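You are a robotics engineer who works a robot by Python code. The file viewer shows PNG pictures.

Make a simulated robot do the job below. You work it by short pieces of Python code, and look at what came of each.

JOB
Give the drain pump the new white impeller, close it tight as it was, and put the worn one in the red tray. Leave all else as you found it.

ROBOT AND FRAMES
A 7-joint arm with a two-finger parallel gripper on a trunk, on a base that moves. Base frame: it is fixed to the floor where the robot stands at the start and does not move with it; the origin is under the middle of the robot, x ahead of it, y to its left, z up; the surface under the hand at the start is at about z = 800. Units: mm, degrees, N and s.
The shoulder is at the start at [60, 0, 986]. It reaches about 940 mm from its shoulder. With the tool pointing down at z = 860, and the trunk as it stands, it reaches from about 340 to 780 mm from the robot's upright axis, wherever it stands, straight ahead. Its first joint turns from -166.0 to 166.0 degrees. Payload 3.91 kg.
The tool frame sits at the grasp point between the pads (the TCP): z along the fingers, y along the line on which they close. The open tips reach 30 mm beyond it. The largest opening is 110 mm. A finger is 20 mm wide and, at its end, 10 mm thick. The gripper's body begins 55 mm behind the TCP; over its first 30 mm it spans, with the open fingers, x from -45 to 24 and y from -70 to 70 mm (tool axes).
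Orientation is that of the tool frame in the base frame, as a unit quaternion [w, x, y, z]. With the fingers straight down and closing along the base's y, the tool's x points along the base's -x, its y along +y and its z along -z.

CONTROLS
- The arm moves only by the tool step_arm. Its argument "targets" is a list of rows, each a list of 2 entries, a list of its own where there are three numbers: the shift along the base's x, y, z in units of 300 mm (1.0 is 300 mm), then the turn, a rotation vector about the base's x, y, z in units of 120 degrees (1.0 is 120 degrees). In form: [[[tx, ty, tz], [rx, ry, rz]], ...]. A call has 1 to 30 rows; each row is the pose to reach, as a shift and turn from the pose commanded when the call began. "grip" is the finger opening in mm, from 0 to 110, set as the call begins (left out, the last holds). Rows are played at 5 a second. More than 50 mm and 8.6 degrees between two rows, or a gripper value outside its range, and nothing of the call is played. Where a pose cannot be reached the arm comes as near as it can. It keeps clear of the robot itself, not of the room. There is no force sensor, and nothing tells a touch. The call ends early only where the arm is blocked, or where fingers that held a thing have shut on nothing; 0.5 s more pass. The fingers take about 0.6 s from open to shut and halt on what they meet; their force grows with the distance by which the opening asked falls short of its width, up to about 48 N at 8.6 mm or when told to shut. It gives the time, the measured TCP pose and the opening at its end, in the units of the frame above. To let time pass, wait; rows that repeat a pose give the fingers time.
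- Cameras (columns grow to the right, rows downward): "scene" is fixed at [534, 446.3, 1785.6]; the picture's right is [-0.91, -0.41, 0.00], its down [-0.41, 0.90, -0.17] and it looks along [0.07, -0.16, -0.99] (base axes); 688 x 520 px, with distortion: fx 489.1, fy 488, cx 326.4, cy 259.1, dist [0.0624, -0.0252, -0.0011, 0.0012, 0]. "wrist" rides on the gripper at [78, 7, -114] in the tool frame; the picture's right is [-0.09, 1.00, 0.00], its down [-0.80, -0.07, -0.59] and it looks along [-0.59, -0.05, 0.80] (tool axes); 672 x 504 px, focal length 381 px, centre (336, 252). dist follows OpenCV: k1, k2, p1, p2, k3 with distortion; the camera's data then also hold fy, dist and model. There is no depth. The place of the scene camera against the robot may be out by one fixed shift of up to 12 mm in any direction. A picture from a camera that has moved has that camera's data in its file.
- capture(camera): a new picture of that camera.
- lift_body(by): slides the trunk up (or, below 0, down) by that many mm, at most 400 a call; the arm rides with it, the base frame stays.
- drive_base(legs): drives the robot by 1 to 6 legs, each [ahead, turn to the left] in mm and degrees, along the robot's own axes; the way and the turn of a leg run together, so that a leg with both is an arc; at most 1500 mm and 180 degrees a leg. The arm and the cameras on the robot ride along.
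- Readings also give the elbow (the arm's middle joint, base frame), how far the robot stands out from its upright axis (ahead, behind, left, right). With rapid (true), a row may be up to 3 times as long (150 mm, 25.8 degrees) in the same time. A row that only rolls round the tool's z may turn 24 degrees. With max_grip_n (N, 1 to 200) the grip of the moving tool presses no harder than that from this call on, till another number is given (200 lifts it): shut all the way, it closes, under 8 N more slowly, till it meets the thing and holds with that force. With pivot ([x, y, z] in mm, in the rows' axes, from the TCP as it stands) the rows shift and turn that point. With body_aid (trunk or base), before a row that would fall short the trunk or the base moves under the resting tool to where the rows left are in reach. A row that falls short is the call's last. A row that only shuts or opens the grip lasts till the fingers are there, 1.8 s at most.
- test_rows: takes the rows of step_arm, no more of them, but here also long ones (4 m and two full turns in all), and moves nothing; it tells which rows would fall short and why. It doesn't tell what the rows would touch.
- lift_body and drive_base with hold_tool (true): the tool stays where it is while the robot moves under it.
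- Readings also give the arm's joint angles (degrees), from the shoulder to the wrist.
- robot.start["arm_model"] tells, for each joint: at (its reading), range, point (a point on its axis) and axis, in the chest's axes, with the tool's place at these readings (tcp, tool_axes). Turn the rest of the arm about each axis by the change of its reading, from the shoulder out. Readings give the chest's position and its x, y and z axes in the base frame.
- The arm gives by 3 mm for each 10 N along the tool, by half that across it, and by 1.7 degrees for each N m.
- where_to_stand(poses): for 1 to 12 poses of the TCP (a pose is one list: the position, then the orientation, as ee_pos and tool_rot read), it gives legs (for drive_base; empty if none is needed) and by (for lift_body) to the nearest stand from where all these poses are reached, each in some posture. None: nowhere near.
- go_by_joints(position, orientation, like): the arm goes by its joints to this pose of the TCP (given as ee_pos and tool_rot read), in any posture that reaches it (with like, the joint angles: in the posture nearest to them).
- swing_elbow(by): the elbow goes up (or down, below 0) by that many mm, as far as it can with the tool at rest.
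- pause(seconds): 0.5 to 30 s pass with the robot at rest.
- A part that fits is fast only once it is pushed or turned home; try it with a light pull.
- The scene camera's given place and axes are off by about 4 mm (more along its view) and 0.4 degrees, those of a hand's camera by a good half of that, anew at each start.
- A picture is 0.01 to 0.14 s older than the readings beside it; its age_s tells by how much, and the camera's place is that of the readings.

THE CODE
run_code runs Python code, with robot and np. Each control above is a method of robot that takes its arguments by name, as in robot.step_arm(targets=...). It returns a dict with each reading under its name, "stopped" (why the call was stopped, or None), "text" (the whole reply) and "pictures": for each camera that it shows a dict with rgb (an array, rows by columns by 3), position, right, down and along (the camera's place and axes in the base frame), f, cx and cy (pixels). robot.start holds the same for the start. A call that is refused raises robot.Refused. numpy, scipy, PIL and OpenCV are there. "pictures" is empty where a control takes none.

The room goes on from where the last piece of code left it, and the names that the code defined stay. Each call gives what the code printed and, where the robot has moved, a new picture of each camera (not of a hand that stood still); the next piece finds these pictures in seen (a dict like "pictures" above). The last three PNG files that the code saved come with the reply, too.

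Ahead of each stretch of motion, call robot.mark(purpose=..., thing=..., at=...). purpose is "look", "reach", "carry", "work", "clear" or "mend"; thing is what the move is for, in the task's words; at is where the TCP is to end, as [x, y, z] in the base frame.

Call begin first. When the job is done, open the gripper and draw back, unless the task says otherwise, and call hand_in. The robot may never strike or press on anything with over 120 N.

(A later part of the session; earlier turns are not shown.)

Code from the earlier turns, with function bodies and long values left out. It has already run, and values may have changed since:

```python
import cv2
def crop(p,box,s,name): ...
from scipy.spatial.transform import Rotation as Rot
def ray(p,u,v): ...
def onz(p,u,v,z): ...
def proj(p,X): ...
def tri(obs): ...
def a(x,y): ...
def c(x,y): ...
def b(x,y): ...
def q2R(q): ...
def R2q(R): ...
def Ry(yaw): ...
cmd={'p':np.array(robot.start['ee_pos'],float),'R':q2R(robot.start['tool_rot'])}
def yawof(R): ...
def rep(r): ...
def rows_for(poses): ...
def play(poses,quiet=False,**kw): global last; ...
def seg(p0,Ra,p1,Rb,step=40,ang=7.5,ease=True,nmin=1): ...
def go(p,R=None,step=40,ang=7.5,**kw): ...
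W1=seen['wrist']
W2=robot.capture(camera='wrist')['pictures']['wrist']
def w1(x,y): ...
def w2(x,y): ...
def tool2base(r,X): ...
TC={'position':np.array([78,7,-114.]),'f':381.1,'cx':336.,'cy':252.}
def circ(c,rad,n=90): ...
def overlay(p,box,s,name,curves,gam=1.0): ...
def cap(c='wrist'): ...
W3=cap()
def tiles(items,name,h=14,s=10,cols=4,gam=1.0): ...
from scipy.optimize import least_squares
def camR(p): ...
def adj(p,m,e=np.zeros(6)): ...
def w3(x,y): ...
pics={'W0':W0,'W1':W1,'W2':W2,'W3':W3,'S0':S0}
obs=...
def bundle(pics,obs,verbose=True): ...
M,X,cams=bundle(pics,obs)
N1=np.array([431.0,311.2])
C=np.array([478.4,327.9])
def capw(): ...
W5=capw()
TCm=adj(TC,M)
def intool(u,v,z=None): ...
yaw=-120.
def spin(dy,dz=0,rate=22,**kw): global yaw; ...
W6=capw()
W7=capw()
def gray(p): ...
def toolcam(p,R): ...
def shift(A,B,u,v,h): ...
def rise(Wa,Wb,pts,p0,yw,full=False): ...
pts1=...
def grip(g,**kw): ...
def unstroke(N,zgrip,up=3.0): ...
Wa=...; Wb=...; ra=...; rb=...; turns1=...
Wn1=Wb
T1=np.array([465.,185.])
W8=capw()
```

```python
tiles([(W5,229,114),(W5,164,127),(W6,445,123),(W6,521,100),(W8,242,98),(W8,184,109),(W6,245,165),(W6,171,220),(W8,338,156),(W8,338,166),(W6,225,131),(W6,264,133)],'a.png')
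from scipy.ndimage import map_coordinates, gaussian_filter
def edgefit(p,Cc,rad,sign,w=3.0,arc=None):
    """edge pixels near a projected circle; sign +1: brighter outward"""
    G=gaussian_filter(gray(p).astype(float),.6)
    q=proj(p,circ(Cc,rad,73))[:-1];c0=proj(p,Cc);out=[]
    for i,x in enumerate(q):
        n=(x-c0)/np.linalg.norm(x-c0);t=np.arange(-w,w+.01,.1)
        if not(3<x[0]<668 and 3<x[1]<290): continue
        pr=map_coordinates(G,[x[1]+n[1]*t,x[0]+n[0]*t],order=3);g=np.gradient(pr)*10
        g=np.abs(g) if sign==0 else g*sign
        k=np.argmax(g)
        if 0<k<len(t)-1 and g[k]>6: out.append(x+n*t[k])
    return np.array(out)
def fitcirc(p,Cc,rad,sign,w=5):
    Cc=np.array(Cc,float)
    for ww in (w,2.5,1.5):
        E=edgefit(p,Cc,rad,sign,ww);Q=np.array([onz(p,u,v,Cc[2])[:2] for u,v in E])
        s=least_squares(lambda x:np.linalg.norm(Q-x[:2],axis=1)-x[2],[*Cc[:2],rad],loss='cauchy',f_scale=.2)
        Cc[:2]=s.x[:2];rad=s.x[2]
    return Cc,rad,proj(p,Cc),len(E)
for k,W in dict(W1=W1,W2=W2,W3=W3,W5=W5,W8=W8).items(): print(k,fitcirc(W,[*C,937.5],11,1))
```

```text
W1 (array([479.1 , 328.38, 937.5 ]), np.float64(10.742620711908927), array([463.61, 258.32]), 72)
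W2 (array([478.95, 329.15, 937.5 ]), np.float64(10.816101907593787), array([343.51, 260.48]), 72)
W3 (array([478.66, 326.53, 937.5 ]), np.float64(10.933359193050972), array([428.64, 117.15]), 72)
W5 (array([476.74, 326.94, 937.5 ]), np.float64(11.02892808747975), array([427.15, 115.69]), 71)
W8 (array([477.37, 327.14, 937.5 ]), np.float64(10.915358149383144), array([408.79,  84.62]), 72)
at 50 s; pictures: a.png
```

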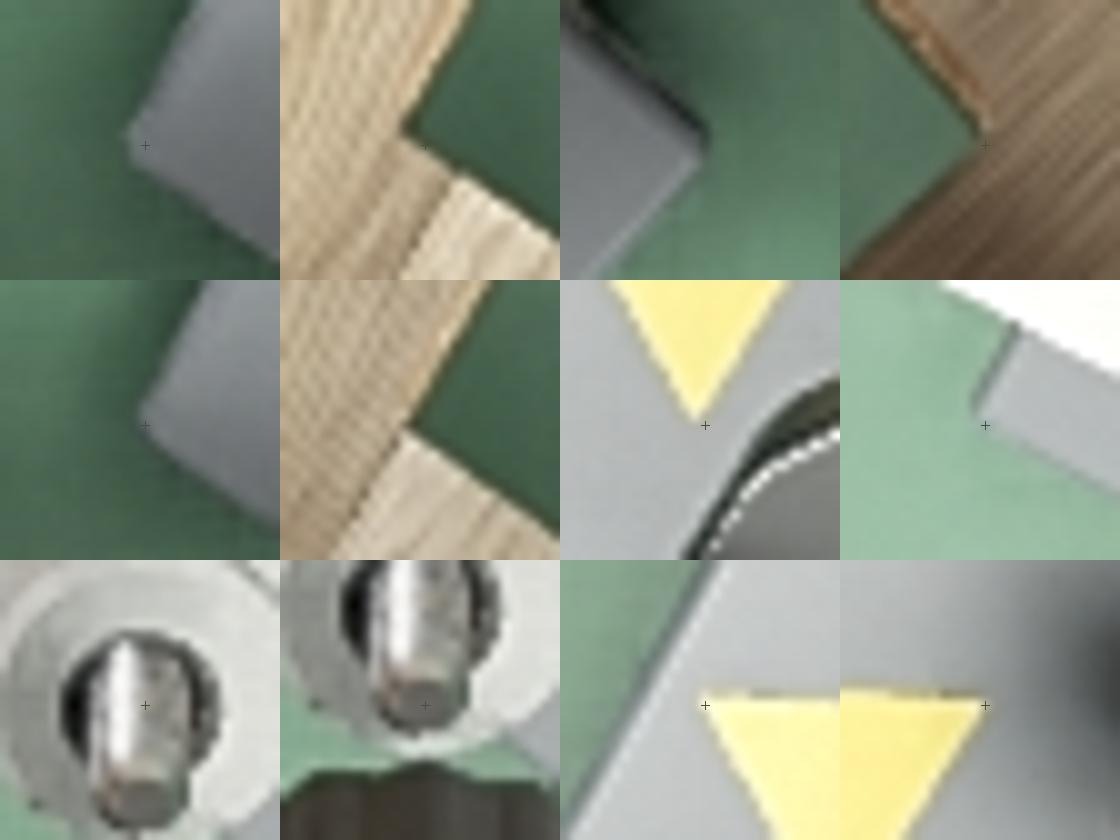

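```python
pics.update(W5=adj(W5,-M),W6=adj(W6,-M),W8=adj(W8,-M))
obs['in'].update(W1=(463.61,258.32),W2=(343.51,260.48),W3=(428.64,117.15),W5=(427.15,115.69),W8=(408.79,84.62))
obs['c2'].update(W5=(226.9,114.3),W6=(445.5,123.6),W8=(241,97.6))
obs['tc'].update(W5=(161.9,125.5),W6=(520.8,99.5),W8=(182,109.3))
obs['n1'].update(W5=(336.1,213.5),W6=(336.1,213.5))
obs['c3'].update(W6=(169.6,218.8)); obs['tt'].update(W6=(224.6,130.2))
M2,X,cams=bundle(pics,obs)
def onaxis(p,u,v,xy):
    o,d=ray(p,u,v);t=(np.array(xy)-o[:2])@d[:2]/(d[:2]@d[:2]);return o+d*t
print(onaxis(cams['W8'],337.6,156.2,X['n1'][:2]),onaxis(cams['W8'],337.7,166,X['n1'][:2]))
```

```text
cost 28.731789968207867 mount [ 0.5  -0.36 -0.57 -0.05 -0.14 -0.23] [0.32 0.51 0.74 0.13 0.09 0.1 ]
[[-0.13  0.08  0.14  0.06  0.01  0.  ]
 [ 0.3   0.33  0.16  0.07 -0.07  0.  ]
 [ 0.64 -0.79  0.13 -0.09 -0.03  0.01]
 [-0.52 -0.05  0.26  0.04  0.07  0.01]
 [-1.78 -4.92 -4.17 -0.13 -0.25 -0.24]
 [ 0.79  0.11 -0.3   0.   -0.    0.01]
 [-1.21  0.14 -0.28 -0.04  0.03  0.  ]
 [ 0.14  0.2  -0.09  0.01 -0.02 -0.01]]
n1 [431.06 311.24 932.53] [0.22 0.22 0.73] {'W1': [0.3, -0.1], 'W2': [-0.2, 0.5], 'W3': [0.0, 0.3], 'S0': [-0.1, -0.1], 'W5': [0.5, -0.3], 'W6': [0.7, -0.3]}
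in [478.11 327.67 939.47] [0.28 0.28 0.77] {'W1': [-0.0, 0.2], 'W2': [-0.4, 0.0], 'W3': [-0.1, -0.0], 'S0': [0.5, -0.1], 'W5': [-0.1, -0.1], 'W8': [-0.0, -0.1]}
n2 [525.23 344.19 933.08] [1.01 0.76 2.7 ] {'W3': [0.0, 0.0], 'S0': [-0.0, 0.0]}
c1 [413.61 242.82 812.52] [0.46 0.37 1.32] {'W0': [0.1, -0.6], 'W1': [-0.5, 0.3], 'W2': [0.1, 0.1], 'S0': [-0.0, 0.2]}
c2 [374.59 354.48 813.21] [0.38 0.37 1.26] {'W1': [0.1, 0.2], 'W2': [-0.4, -0.3], 'W3': [-0.0, -0.4], 'S0': [-0.2, 0.5], 'W5': [0.2, 0.1], 'W6': [0.2, 0.2], 'W8': [-0.0, 0.3]}
c3 [580.37 300.87 814.31] [1.   0.63 1.58] {'W0': [-0.0, 0.4], 'W1': [0.2, -0.3], 'S0': [0.1, -0.1], 'W6': [0.1, -0.1]}
tc [325.86 374.   798.66] [0.57 0.5  1.37] {'W1': [0.0, 0.1], 'W3': [-0.3, 0.3], 'S0': [-0.2, -0.5], 'W5': [-0.2, -0.0], 'W6': [-0.2, -0.2], 'W8': [0.1, -0.3]}
tt [496.47 275.03 814.68] [0.68 0.42 1.49] {'W0': [0.0, 0.2], 'W1': [0.3, -0.0], 'W2': [0.1, -0.1], 'W6': [-0.2, -0.1]}
[[0.1, -0.3], [0.4, 1.7], [-2.2, 0.6], [-2.2, 1.7], [0.8, -0.3], [-2.8, 0.1]]
[430.99 311.28 915.95] [431.02 311.26 928.4 ]
at 50 s; pictures: none, as the robot has not moved
```

```python
def smooth_path(pts,rad=50):
    pts=[np.array(p,float) for p in pts];out=[pts[0]]
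    for i in range(1,len(pts)-1):
        A,B,Cc=pts[i-1],pts[i],pts[i+1]
        la,lb=np.linalg.norm(B-A),np.linalg.norm(Cc-B)
        ra=min(rad,la*(.5 if i>1 else .8));rb=min(rad,lb*(.5 if i<len(pts)-2 else .8))
        P0=B+(A-B)/la*ra;P2=B+(Cc-B)/lb*rb
        out+=[(1-t)**2*P0+2*t*(1-t)*B+t*t*P2 for t in np.linspace(0,1,20)]
    out.append(pts[-1]);out=np.array(out)
    s=np.r_[0,np.cumsum(np.linalg.norm(np.diff(out,axis=0),axis=1))]
    return out,s
def flow_poses(way,y1,step=40,ang=8.4,rad=50):
    out,s=smooth_path([cmd['p']]+list(way),rad)
    n=int(np.ceil(max(s[-1]/step+2,abs(y1-yaw)/ang+1,3)))
    w=np.ones(n);w[0]=.4;w[-1]=.25
    if n>4: w[1]=.8;w[-2]=.6
    t=np.cumsum(w)/w.sum()
    w=np.ones(n);w[0]=w[-1]=.5;ty=np.cumsum(w)/w.sum()
    return [(np.array([np.interp(a_*s[-1],s,out[:,k]) for k in range(3)]),Ry(yaw+(y1-yaw)*b_)) for a_,b_ in zip(t,ty)]
def flow(way,y1=None,step=40,rad=50,tail=(),head=(),**kw):
    global yaw
    y1=yaw if y1 is None else y1
    p0=cmd['p'].copy()
    if head: cmd['p']=np.array(head[-1],float)
    poses=flow_poses(way,y1,step,rad=rad); cmd['p']=p0
    poses=[(np.array(p,float),Ry(yaw)) for p in head]+poses+[(np.array(p,float),Ry(y1)) for p in tail]
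    r=play(poses,**kw)
    if not r['stopped']: yaw=y1
    return r
U=np.array([np.cos(np.radians(19.3)),np.sin(np.radians(19.3))]);V=np.array([-U[1],U[0]])
T1=C-45*U-140*V;T2=C+20*U-140*V;TCv=C+128*U-120*V
print(T1,T2,TCv,yaw)
robot.mark(purpose='carry',thing='near thumb nut to the table beside the pump',at=[*T1,831.5])
r=flow([[*T1,985],[*T1,848]],109.3,tail=[[*T1,839],[*T1,834],[*T1,831.5]])
W9=capw()
print(shift(gray(Wn1),gray(W9),336,210,24))
overlay(W9,(236,120,436,300),5,'b.png',[],.7)
```

```text
[482.2  180.89] [543.55 202.38] [638.87 256.95] 240.0
t 54.3 pos [482.0, 180.0, 832.5] ypr [109.54   0.07  -0.09] open 25.3 stop None J [3.6, 34.0, 33.7, 114.0, -28.8, 40.4, -61.5] | cmd [482.2  180.89 831.5 ]
(array([ 7.63, 19.89], dtype=float32), 0.38243883573868165)
at 54 s; pictures: scene, wrist, b.png
```

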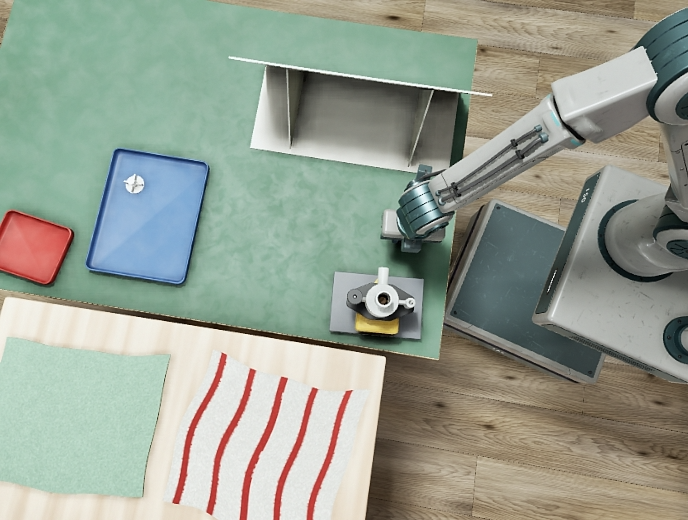

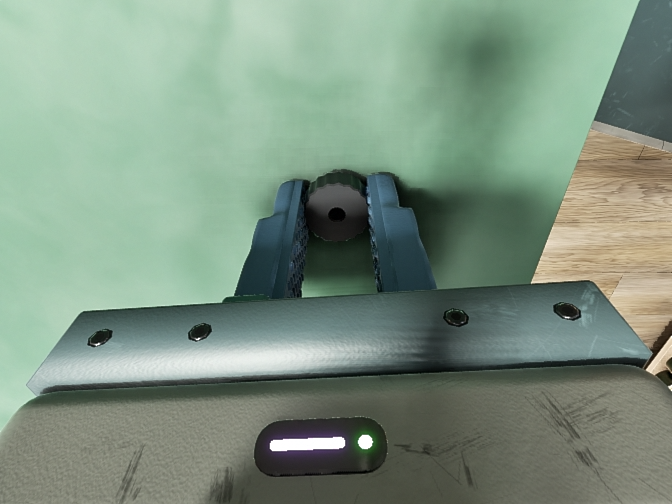

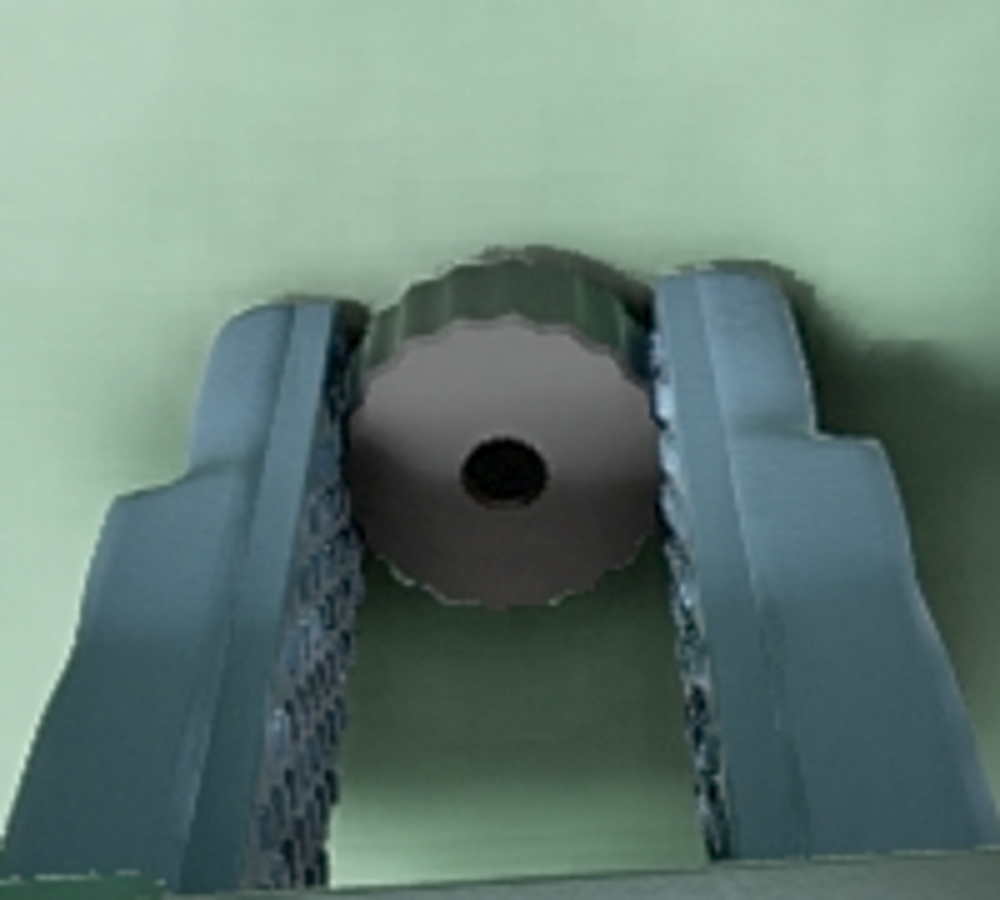

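```python
robot.mark(purpose='clear',thing='near thumb nut',at=[*T1,870])
r=grip(38); W10=capw(); print(shift(gray(W9),gray(W10),336,210,22))
N2=np.array([525.3,344.2]);C=np.array([478.15,327.7])
play([(np.array([*T1,z]),cmd['R']) for z in (845,875)],quiet=True)
robot.mark(purpose='reach',thing='far thumb nut of the drain pump',at=[*N2,948])
r=flow([[*T1,1000],[*N2,1000],[*N2,972]],-120)
W11=capw()
overlay(W11,(216,100,456,300),4,'a.png',[circ([*N2,932],13.5),circ([*C,939],11)],.7)
overlay(W10,(236,120,436,300),4,'b.png',[],.7)
print(r['text'])
```

```text
t 54.9 pos [482.2, 180.2, 832.3] ypr [109.54   0.07  -0.09] open 38.2 stop None J [3.6, 34.1, 33.6, 114.0, -28.8, 40.3, -61.5] | cmd [482.2  180.89 831.5 ]
(array([0.34, 0.05], dtype=float32), 0.981246742270265)
t 62.0 pos [524.7, 344.8, 972.7] ypr [-119.9     0.14   -0.21] open 38.2 stop None J [-38.5, 33.8, -3.0, 79.4, 1.8, 67.1, 155.3] | cmd [525.3 344.2 972. ]
clock: 62.0
ee_pos: [524.7, 344.8, 972.7]
tool_rot: [0.001, 0.866, 0.501, -0.002]
opening: 38.2
joint angles: [-38.5, 33.8, -3.0, 79.4, 1.8, 67.1, 155.3]
elbow: [250.8, 151.2, 1279.8]
joints allow a turn about the tool's z of: [50.0, -360.0]
trunk travel left (down, up): [-431.0, 179.0]
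robot x, y, heading: [-1.1, 2.4, 0.3]
stands out: [594.0, 250.0, 435.0, 258.0]
chest position: [-0.5, 0.2, 985.6]
chest axes: [[1.0, 0.0, -0.0002], [0.0, 1.0, -0.0003], [0.0002, 0.0003, 1.0]]
at 62 s; pictures: scene, wrist, a.png, b.png
```

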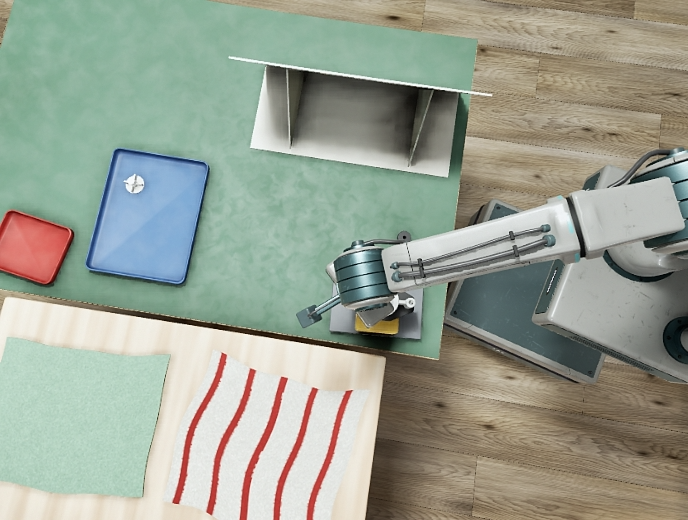

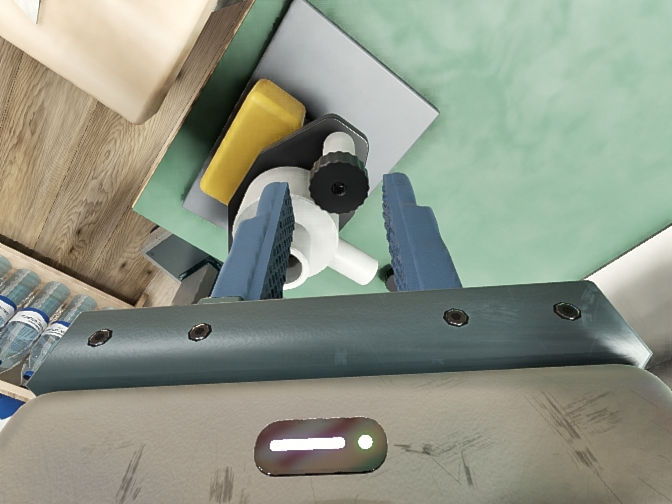

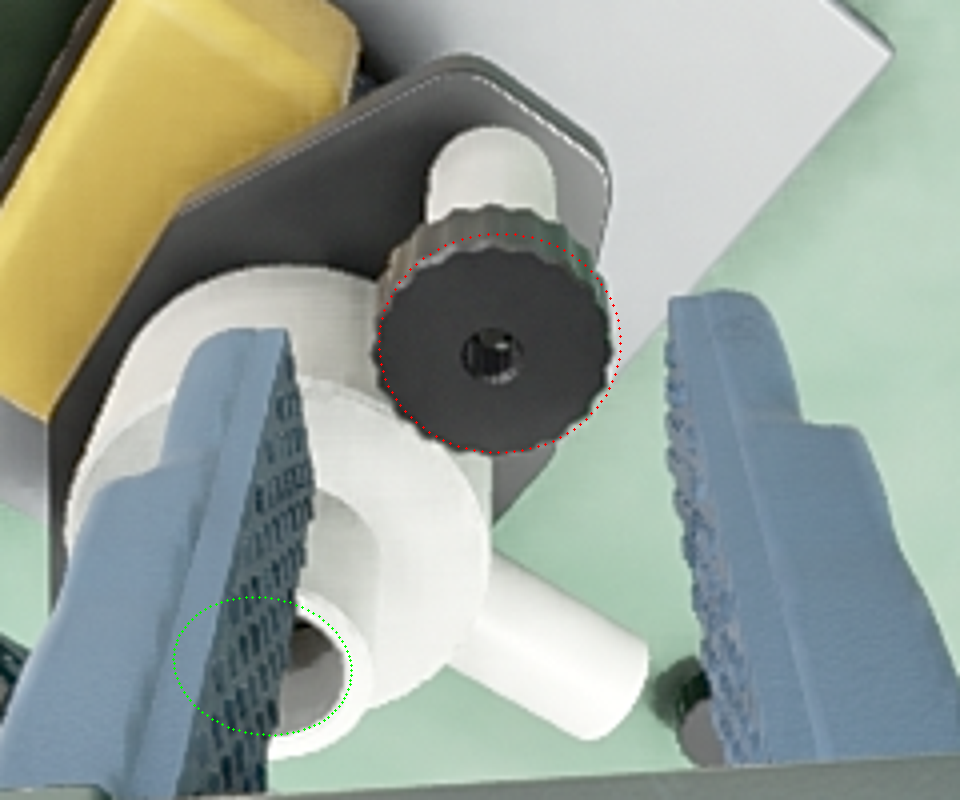

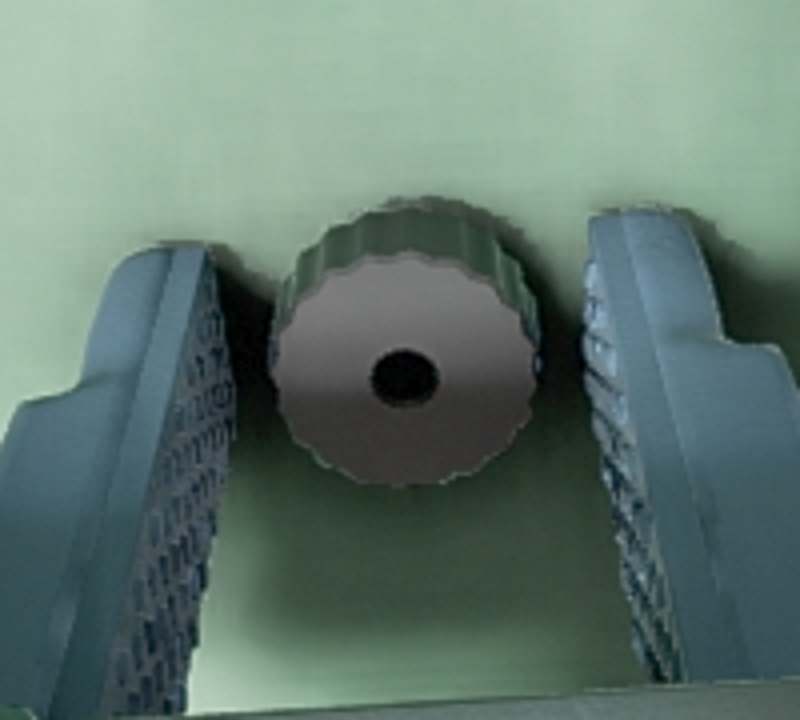

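```python
e=intool(338.5,188.25,42.3)-[0,-.1,0];print(e)
N2=N2+cmd['R'].apply(e)[:2];print(N2,np.linalg.norm(N2-N1))
r=flow([[*N2,948]],-135,step=12)
r=grip(0);W12=capw()
robot.mark(purpose='work',thing='unscrew the far thumb nut',at=[*N2,955])
r=spin(360,1.0,rate=23.5);W13=capw()
print(shift(gray(W12),gray(W13),336,210,22))
overlay(W12,(236,120,436,300),4,'a.png',[],.7)
overlay(W13,(236,120,436,300),4,'b.png',[],.7)
```

```text
[-1.05  0.72 42.3 ]
[525.39 342.93] 99.58584211729789
t 63.3 pos [525.0, 341.7, 949.3] ypr [-135.18    0.11   -0.04] open 38.2 stop None J [-40.5, 34.9, -6.5, 81.7, 4.1, 63.7, 168.4] | cmd [525.39 342.93 948.  ]
t 63.8 pos [524.9, 343.6, 948.3] ypr [-135.08    0.36   -0.03] open 25.5 stop None J [-40.5, 34.9, -6.4, 81.7, 4.2, 63.8, 168.4] | cmd [525.39 342.93 948.  ]
t 67.6 pos [525.5, 342.8, 948.7] ypr [-134.61    0.15    0.06] open 25.5 stop None J [1.9, 54.5, 70.6, 81.8, -51.2, 79.3, -155.4] | cmd [525.39 342.93 949.  ]
(array([-0.08, -0.07], dtype=float32), 0.9061722872808564)
at 68 s; pictures: scene, wrist, a.png, b.png
```

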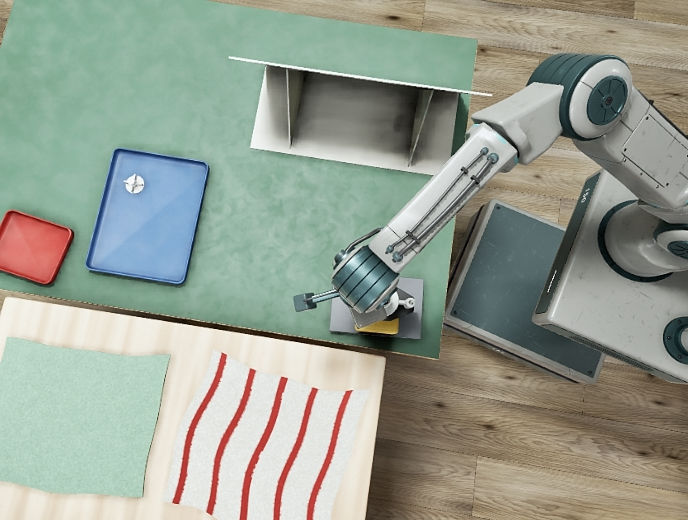

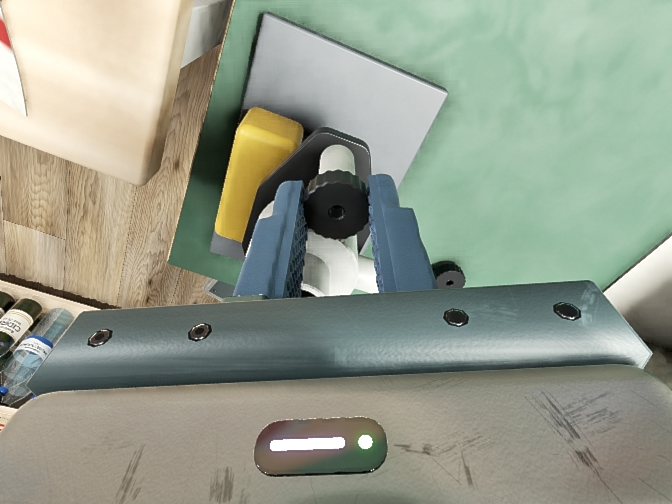

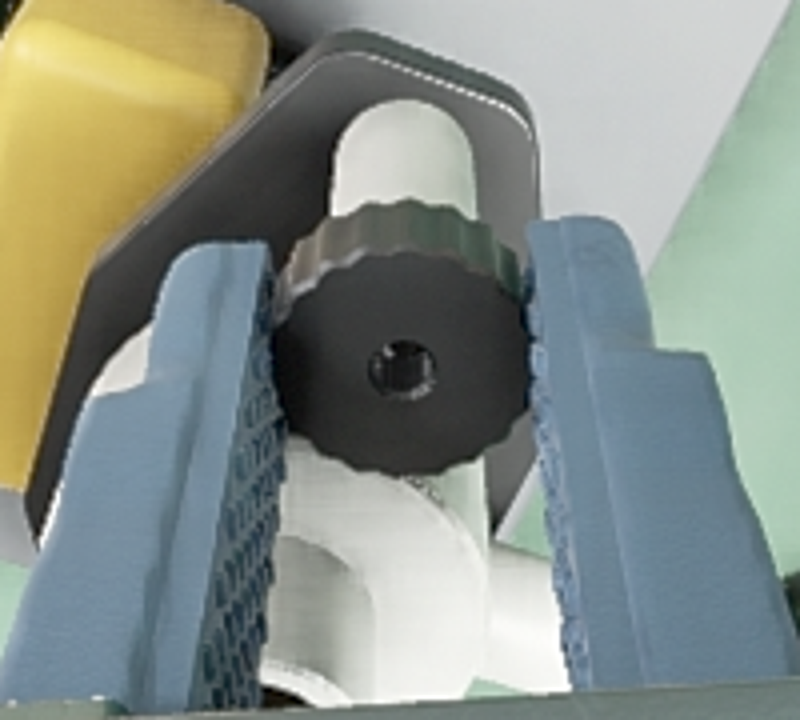

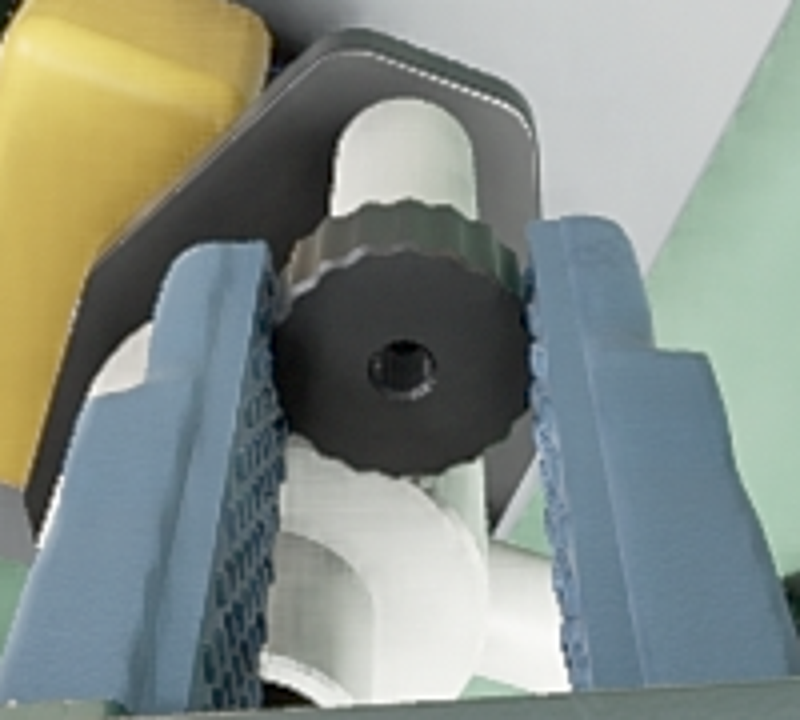

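```python
print(last['elbow'])
def spin(dy,dz=0,rate=23.5,dxy=(0,0),**kw):
    global yaw
    n=int(np.ceil(abs(dy)/rate+1)); w=np.ones(n); w[0]=w[-1]=.5; s=np.cumsum(w)/w.sum()
    poses=[(cmd['p']+np.array([*dxy,dz])*t,Ry(yaw+dy*t)) for t in s]
    r=play(poses,**kw)
    if r['stopped']: print('STOPPED; yaw unknown')
    else: yaw+=dy
    return r
def unstroke(N,zgrip,up=3.0):
    grip(36,quiet=True)
    r=spin(-360,zgrip-cmd['p'][2],dxy=N-cmd['p'][:2],quiet=True)
    if r['stopped']: return None
    r=grip(0); Wa=capw()
    r=spin(360,up)
    if r['stopped']: return None
    return Wa,capw()
N2=np.array([525.7,343.3])
pts2=[(265,18,10,812),(445,92,12,812),(170,262,10,799),(252,118,12,850),(326,136,10,880),(450,272,10,816),(140,176,14,780),(30,320,20,200),(80,230,25,0),(322,275,10,930)]
print(rise(W12,W13,pts2,[*N2,948.7],-135))
turns2=1
while turns2<6:
    out=unstroke(N2,947.5+turns2,up=3.5 if turns2>=3 else 2.5)
    if out is None: break
    Wa,Wb=out; turns2+=1
    ra=rise(W12,Wa,pts2,[*N2,948.7],-135);rb=rise(W12,Wb,pts2,[*N2,948.7],-135);print(turns2,ra,rb)
    d=rb[0][2]-ra[0][2]
    if abs(d-1)>.6: break
overlay(Wb,(236,120,436,300),5,'b.png',[],.7)
```

```text
[378.7, 27.4, 1196.1]
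(array([-0.01,  0.04,  0.54,  0.1 ,  0.01,  0.24]), np.float64(10.5), 8)
t 73.3 pos [525.7, 343.0, 948.7] ypr [-135.23    0.3     0.12] open 26.0 stop None J [-39.5, 34.9, -5.0, 81.6, 3.5, 63.8, 169.2] | cmd [525.7 343.3 948.5]
t 77.2 pos [524.4, 343.1, 951.0] ypr [-134.97    0.04    0.11] open 25.4 stop None J [1.8, 54.3, 70.4, 81.8, -51.1, 79.2, -155.3] | cmd [525.7 343.3 951. ]
2 (array([ 0.1 ,  0.32,  0.5 ,  0.13,  0.13, -0.27]), np.float64(12.2), 10) (array([ 0.18,  0.34,  1.43,  0.15, -0.12,  0.06]), np.float64(15.1), 8)
t 82.1 pos [524.5, 343.8, 951.3] ypr [-135.08    0.26    0.02] open 25.8 stop None J [-39.5, 34.8, -4.8, 81.6, 3.2, 63.9, 169.2] | cmd [525.7 343.3 949.5]
t 85.9 pos [525.6, 343.0, 951.7] ypr [-135.08    0.32   -0.13] open 25.8 stop None J [1.7, 54.4, 70.5, 81.5, -51.1, 79.6, -155.1] | cmd [525.7 343.3 952. ]
3 (array([ 0.15,  0.17,  1.87,  0.14, -0.05, -0.08]), np.float64(14.3), 10) (array([ 0.23,  0.37,  2.57, -0.08,  0.  , -0.43]), np.float64(9.8), 8)
t 90.9 pos [525.2, 343.6, 951.8] ypr [-134.97    0.26    0.02] open 25.2 stop None J [-39.9, 34.8, -5.4, 81.5, 3.5, 64.0, 168.9] | cmd [525.7 343.3 950.5]
t 94.7 pos [525.8, 343.4, 953.0] ypr [-134.97    0.32   -0.13] open 25.2 stop None J [1.9, 54.8, 71.3, 81.4, -51.6, 80.2, -155.0] | cmd [525.7 343.3 954. ]
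4 (array([ 0.17,  0.17,  2.56,  0.05, -0.09,  0.04]), np.float64(14.4), 10) (array([ 0.24,  0.31,  3.14, -0.08,  0.1 , -0.09]), np.float64(18.0), 8)
t 99.7 pos [525.4, 343.0, 953.3] ypr [-135.08    0.21   -0.09] open 25.7 stop None J [-40.0, 34.8, -5.6, 81.2, 3.6, 64.4, 169.0] | cmd [525.7 343.3 951.5]
t 103.7 pos [525.6, 342.8, 956.0] ypr [-134.82   -0.06    0.15] open 25.7 stop None J [1.9, 54.4, 71.3, 81.1, -51.2, 80.2, -155.4] | cmd [525.7 343.3 955. ]
5 (array([ 0.42,  0.47,  3.59, -0.  ,  0.01, -0.08]), np.float64(13.3), 10) (array([ 0.81, -0.04,  6.9 ,  0.2 , -0.11,  0.09]), np.float64(24.6), 8)
at 104 s; pictures: scene, wrist, b.png
```

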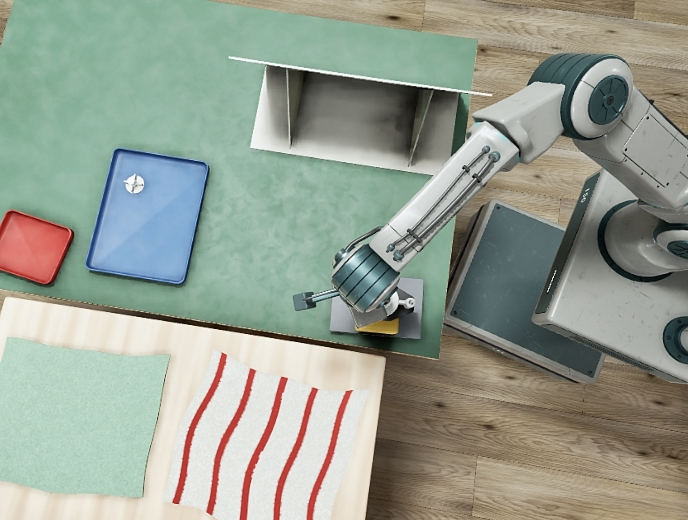

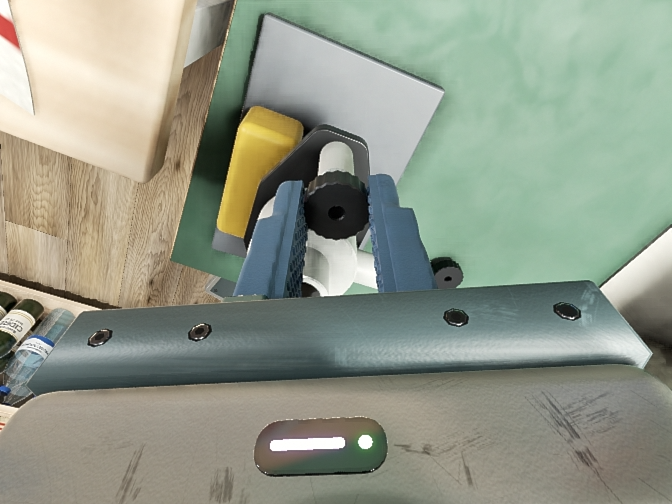

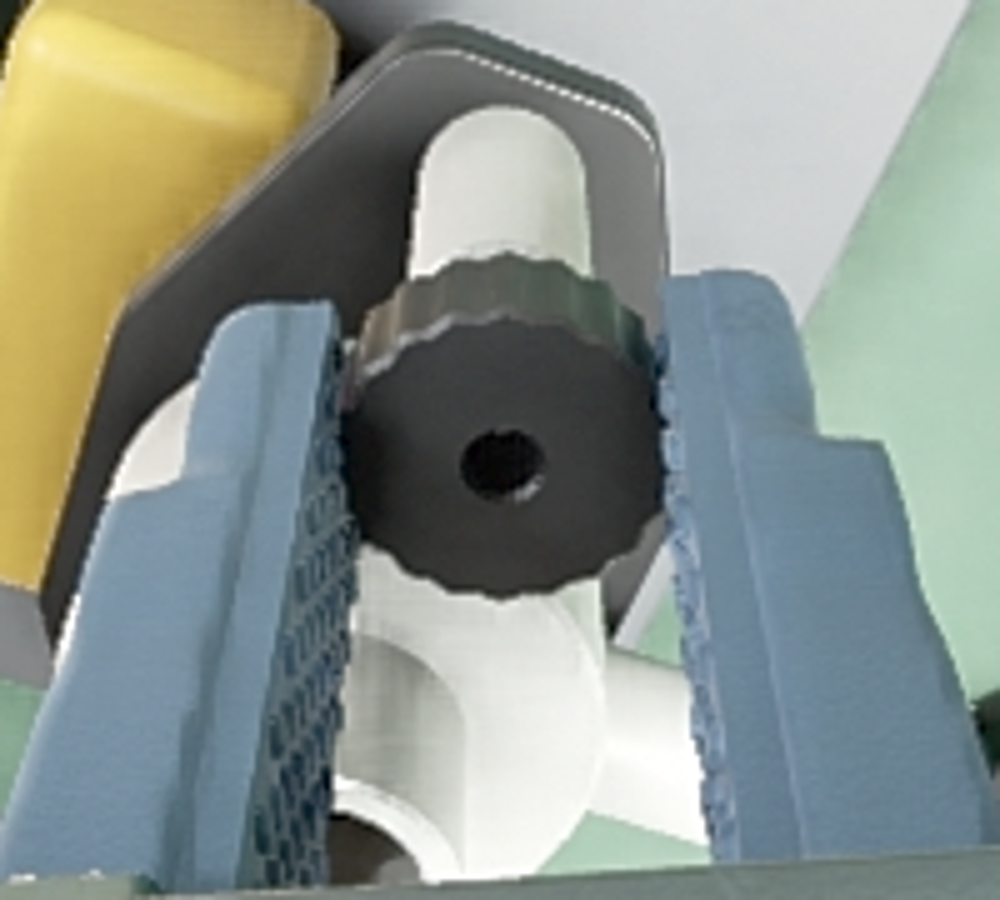

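```python
Wn2=Wb
robot.mark(purpose='carry',thing='far thumb nut to the table beside the pump',at=[*T2,831.5])
r=play([(np.array([*N2,z]),cmd['R']) for z in (959,967,980,990)])
W14=capw()
r=flow([[*T2,985],[*T2,848]],109.3,tail=[[*T2,839],[*T2,834],[*T2,831.5]])
W15=capw();print(r['elbow'])
overlay(W14,(276,100,416,240),6,'a.png',[],.8)
overlay(W15,(236,120,436,300),4,'b.png',[],.7)
```

```text
t 105.6 pos [526.1, 343.4, 990.6] ypr [-134.97    0.     -0.  ] open 25.7 stop None J [1.6, 52.2, 72.3, 78.0, -49.1, 83.7, -157.0] | cmd [525.7 343.3 990. ]
t 109.4 pos [543.9, 201.7, 832.6] ypr [109.38   0.04  -0.25] open 25.7 stop None J [8.3, 45.1, 43.8, 100.2, -39.1, 51.3, -56.5] | cmd [543.55 202.38 831.5 ]
[348.6, -17.5, 1234.1]
at 109 s; pictures: scene, wrist, a.png, b.png
```

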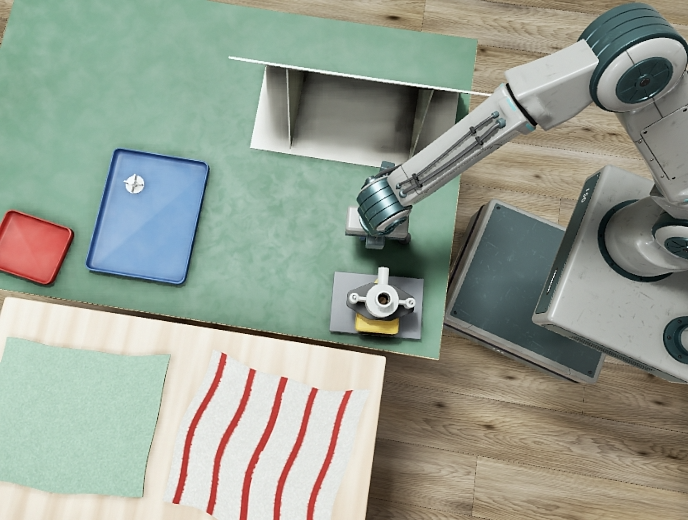

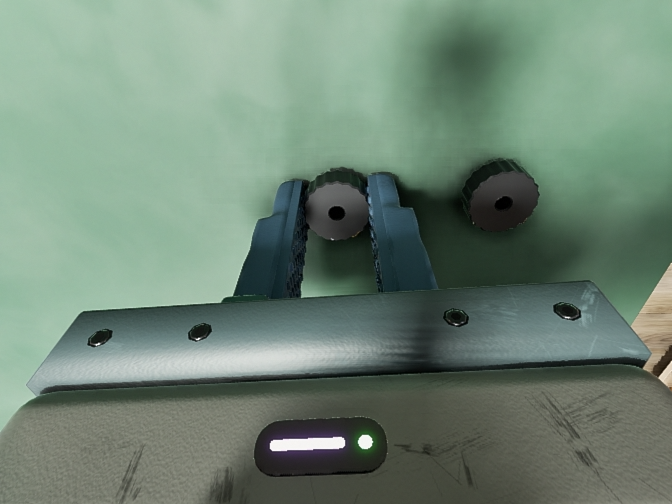

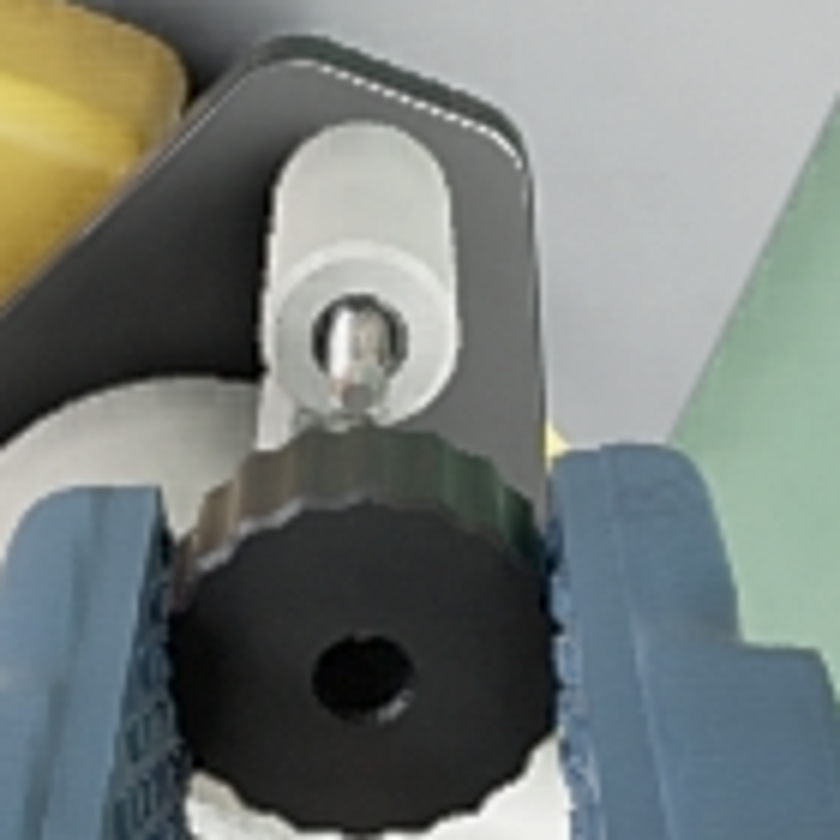

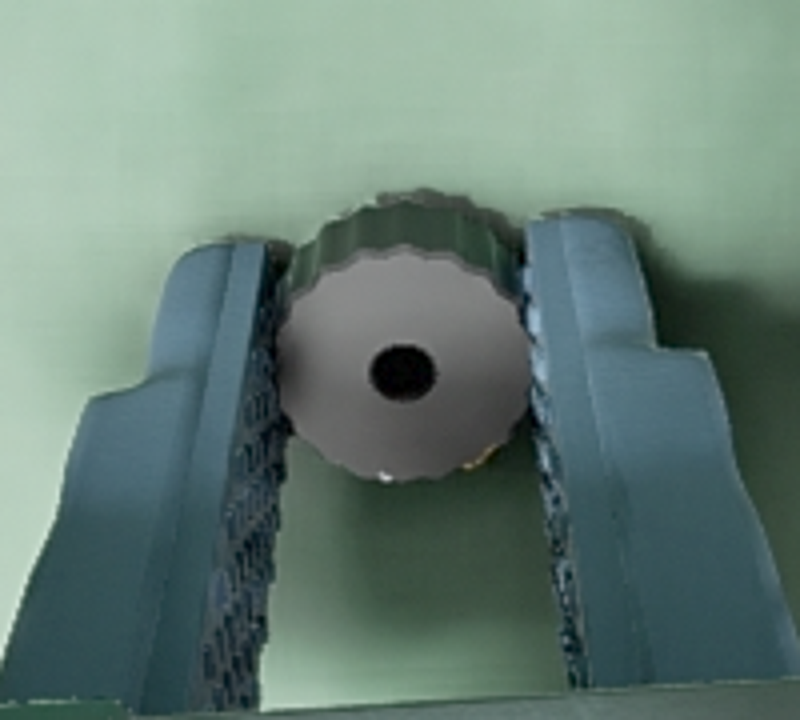

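```python
robot.mark(purpose='clear',thing='far thumb nut',at=[*T2,870])
r=grip(44); W16=capw(); print(shift(gray(W15),gray(W16),336,210,22))
C=np.array([478.3,327.4])
robot.mark(purpose='reach',thing='cover of the drain pump',at=[*C,947.5])
r=flow([[*T2,1000],[*C,1000],[*C,966]],rad=45,tail=[[*C,956],[*C,950],[*C,947.5]])
W17=capw()
Tc=toolcam([*C,948.2],cmd['R'])
overlay(Tc|{'rgb':W17['rgb']},(176,40,496,300),3,'a.png',[circ([*C,937.5],11),circ([*N1,914],4),circ([*N2,914],4),circ([*N1,880],8.5),circ([*N2,880],8.5),circ([*C,880],30)],.9)
```

```text
t 110.0 pos [544.0, 201.9, 832.4] ypr [109.38   0.04  -0.25] open 43.5 stop None J [8.2, 45.1, 43.8, 100.2, -39.1, 51.2, -56.5] | cmd [543.55 202.38 831.5 ]
(array([ 0.16, -0.12], dtype=float32), 0.9904424403264017)
t 113.0 pos [478.1, 326.2, 948.4] ypr [109.22   0.13  -0.19] open 43.5 stop None J [-3.1, 37.6, 51.4, 93.2, -31.8, 65.1, -46.7] | cmd [478.3 327.4 947.5]
at 113 s; pictures: scene, wrist, a.png
```

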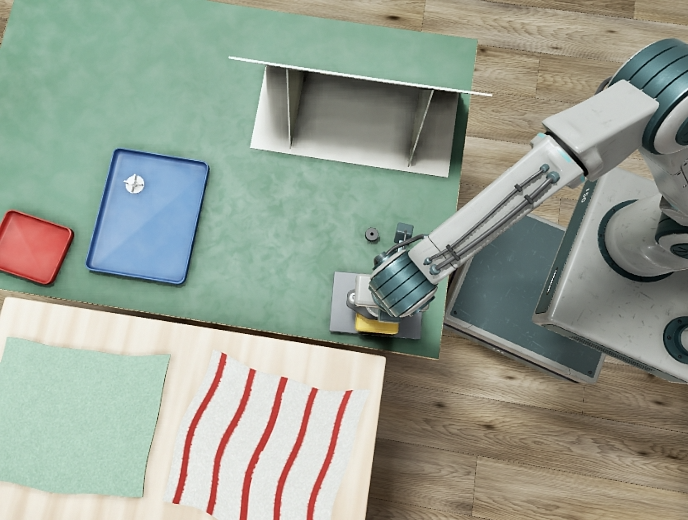

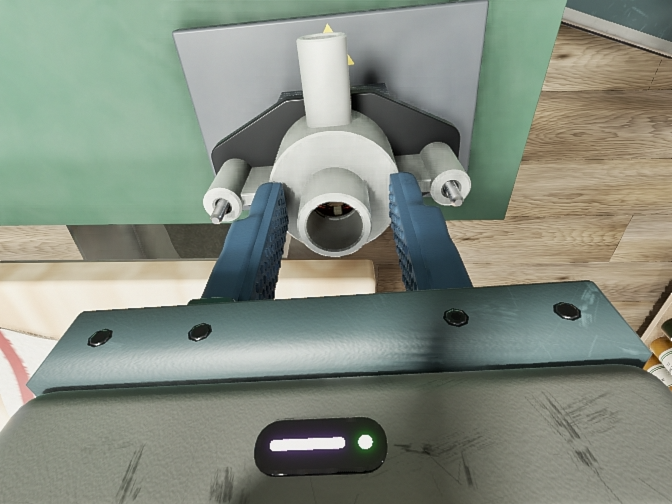

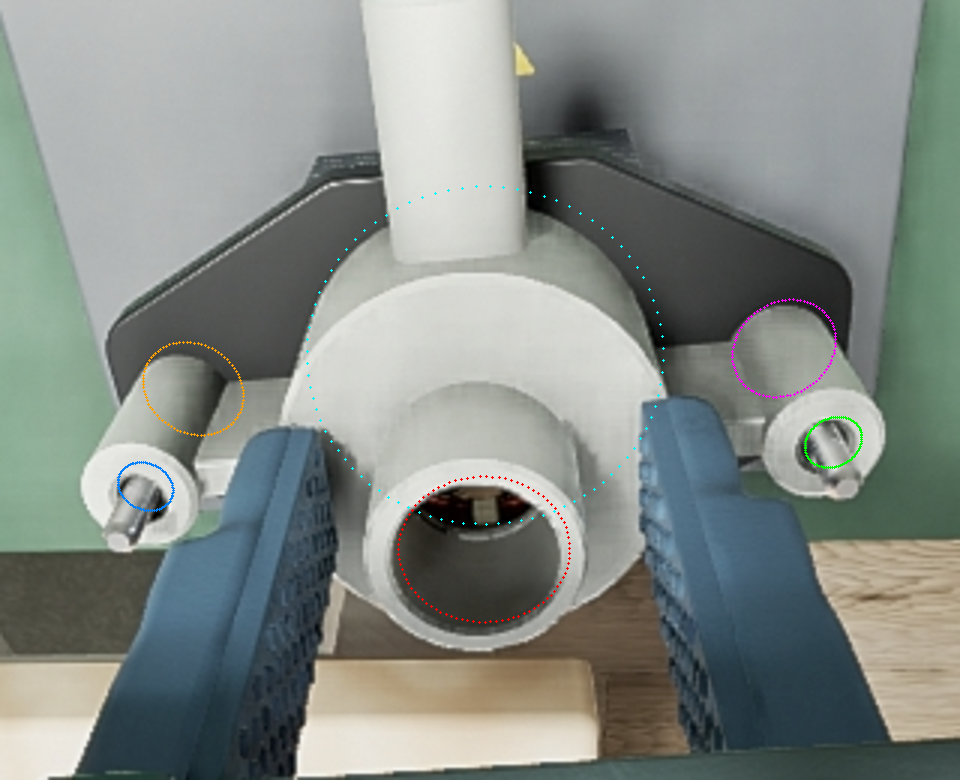

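```python
Cg=C+.8*U+.6*V
r=play([(np.array([*Cg,947.5]),cmd['R'])]*2,grip=0);W18=capw()
robot.mark(purpose='carry',thing='cover off the studs to the table',at=[*TCv,866])
r=play([(np.array([*Cg,z]),cmd['R']) for z in (950,955,962,972,985,997,1004)])
W19=capw()
overlay(W18,(176,20,496,280),3,'a.png',[],.9)
overlay(W19,(176,20,496,280),3,'b.png',[],.9)
```

```text
t 113.6 pos [479.2, 328.1, 948.7] ypr [109.22   0.13  -0.19] open 28.0 stop None J [-3.2, 37.7, 51.4, 92.9, -31.8, 65.3, -46.8] | cmd [478.86 328.23 947.5 ]
t 115.3 pos [478.6, 327.9, 1005.7] ypr [109.54   0.1   -0.35] open 28.0 stop None J [-2.6, 34.3, 53.3, 88.0, -28.4, 72.3, -49.4] | cmd [ 478.86  328.23 1004.  ]
at 115 s; pictures: scene, wrist, a.png, b.png
```

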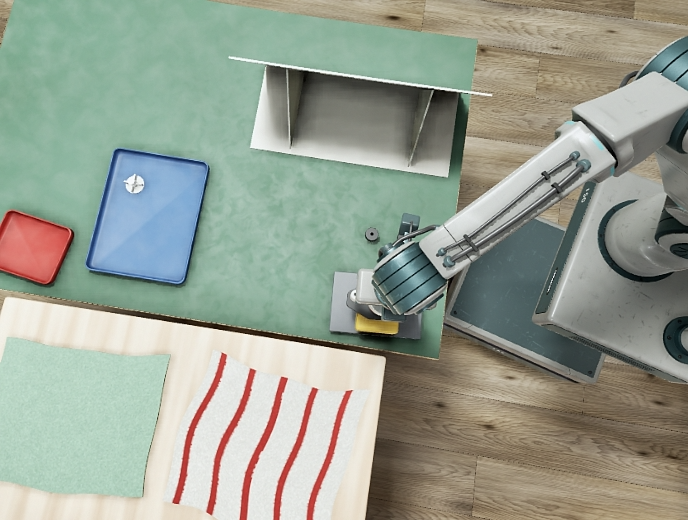

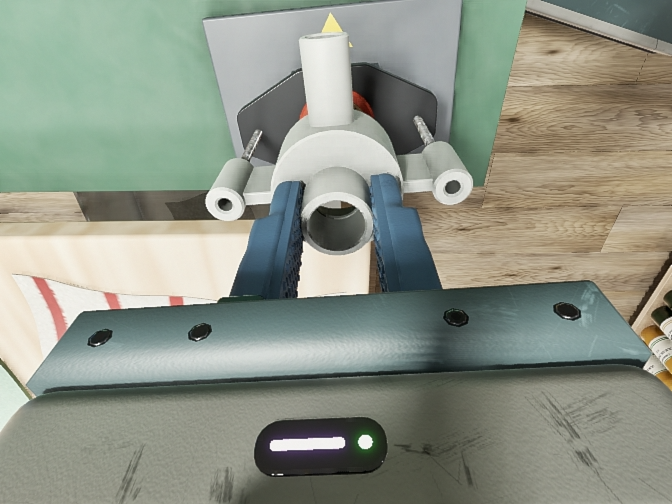

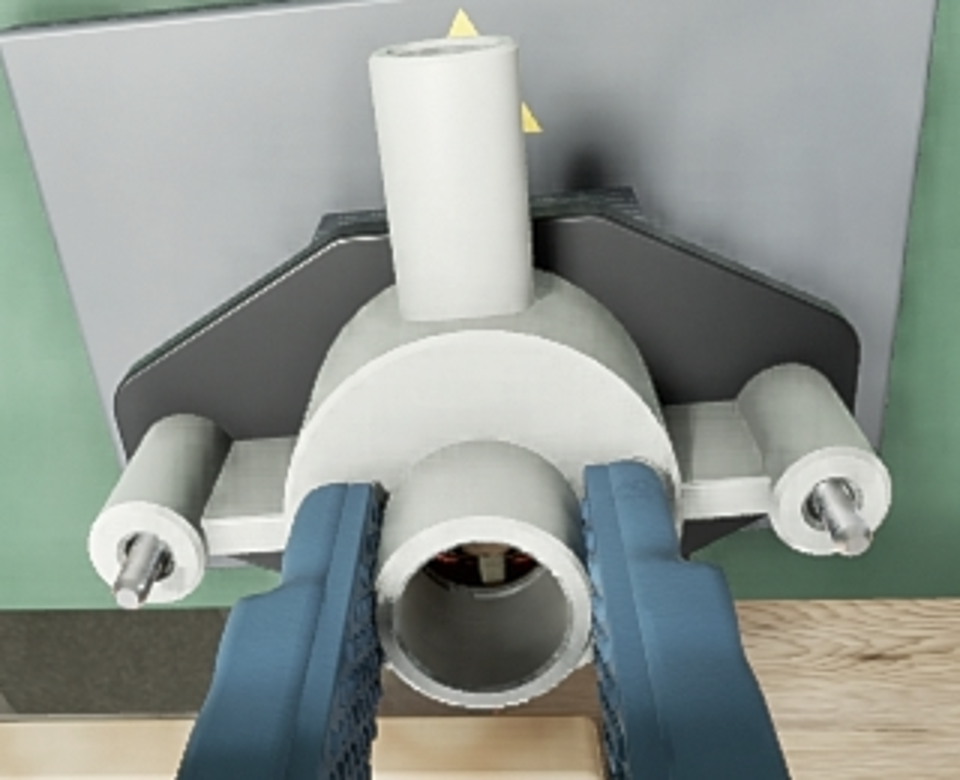

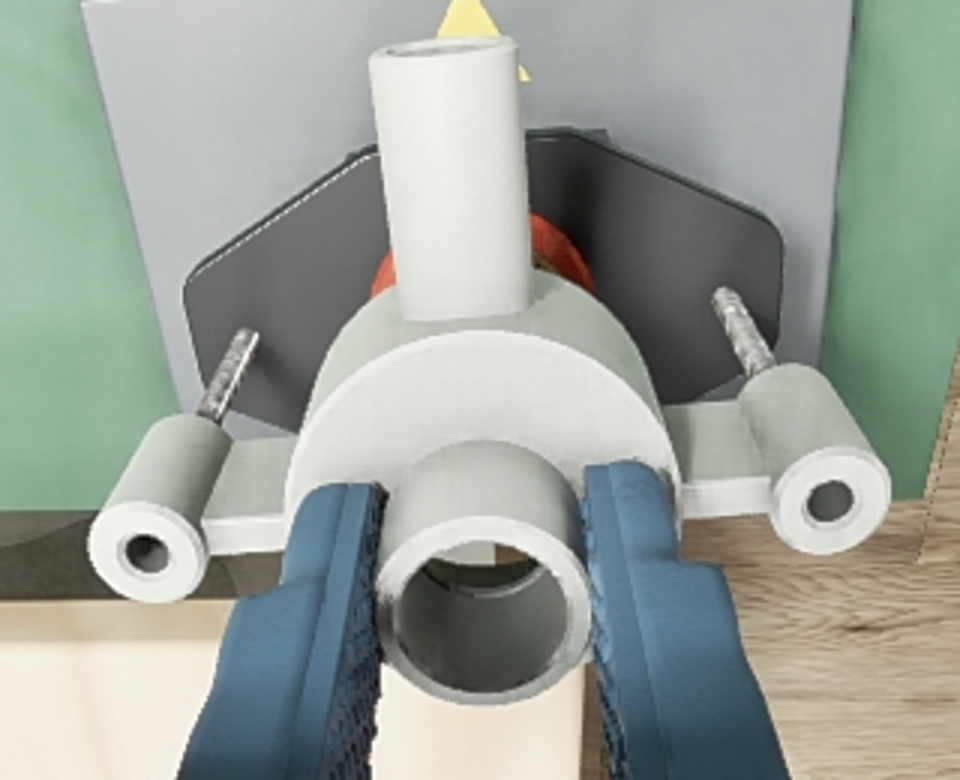

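```python
M=M2*.5+M*.5; TCm2=adj(TC,M2)
def w19(x,y): return 176+x/3-.5,20+y/3-.5
for T in (TCm,TCm2):
  for nm,(l,rr) in dict(stud=((246,338),(724,298)),bosstop=((146,553),(830,501))).items():
    for z in (np.arange(118,132,3) if nm=='stud' else (30,32,34,36)):
        A=onz(T,*w19(*l),z);B=onz(T,*w19(*rr),z);print(nm,z,(A+B)/2,np.linalg.norm(A-B).round(2),(B-A).round(1))
overlay(TCm2|{'rgb':W19['rgb']},(176,70,496,280),3.5,'a.png',[circ([0,0,66],30),circ([0,50,66],8.5),circ([0,-50,66],8.5),circ([0,50,32],8.5),circ([0,-50,32],8.5),circ([0,0,32],30)],.9)
```

```text
stud 118 [  2.72  -0.36 118.  ] 97.22 [ 0.1 97.2  0. ]
stud 121 [  1.74  -0.45 121.  ] 98.48 [ 0.1 98.5  0. ]
stud 124 [  0.76  -0.54 124.  ] 99.73 [ 0.1 99.7 -0. ]
stud 127 [ -0.21  -0.63 127.  ] 100.99 [  0.1 101.    0. ]
stud 130 [ -1.19  -0.73 130.  ] 102.25 [  0.1 102.2   0. ]
bosstop 30 [ 1.97 -0.1  30.  ] 96.89 [ 0.3 96.9  0. ]
bosstop 32 [ 0.91 -0.19 32.  ] 98.23 [ 0.3 98.2  0. ]
bosstop 34 [-0.15 -0.29 34.  ] 99.58 [ 0.3 99.6  0. ]
bosstop 36 [-1.21 -0.39 36.  ] 100.92 [  0.3 100.9   0. ]
stud 118 [  2.68   0.2  118.  ] 97.34 [-0.1 97.3  0. ]
stud 121 [  1.7   0.1 121. ] 98.59 [-0.1 98.6  0. ]
stud 124 [  0.72   0.01 124.  ] 99.85 [-0.1 99.9  0. ]
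stud 127 [ -0.26  -0.09 127.  ] 101.11 [ -0.1 101.1   0. ]
stud 130 [ -1.24  -0.18 130.  ] 102.37 [ -0.1 102.4   0. ]
bosstop 30 [ 1.99  0.48 30.  ] 97.08 [ 0.2 97.1  0. ]
bosstop 32 [ 0.93  0.38 32.  ] 98.42 [ 0.2 98.4  0. ]
bosstop 34 [-0.14  0.28 34.  ] 99.77 [ 0.2 99.8  0. ]
bosstop 36 [-1.2   0.18 36.  ] 101.12 [  0.2 101.1   0. ]
at 115 s; pictures: a.png
```

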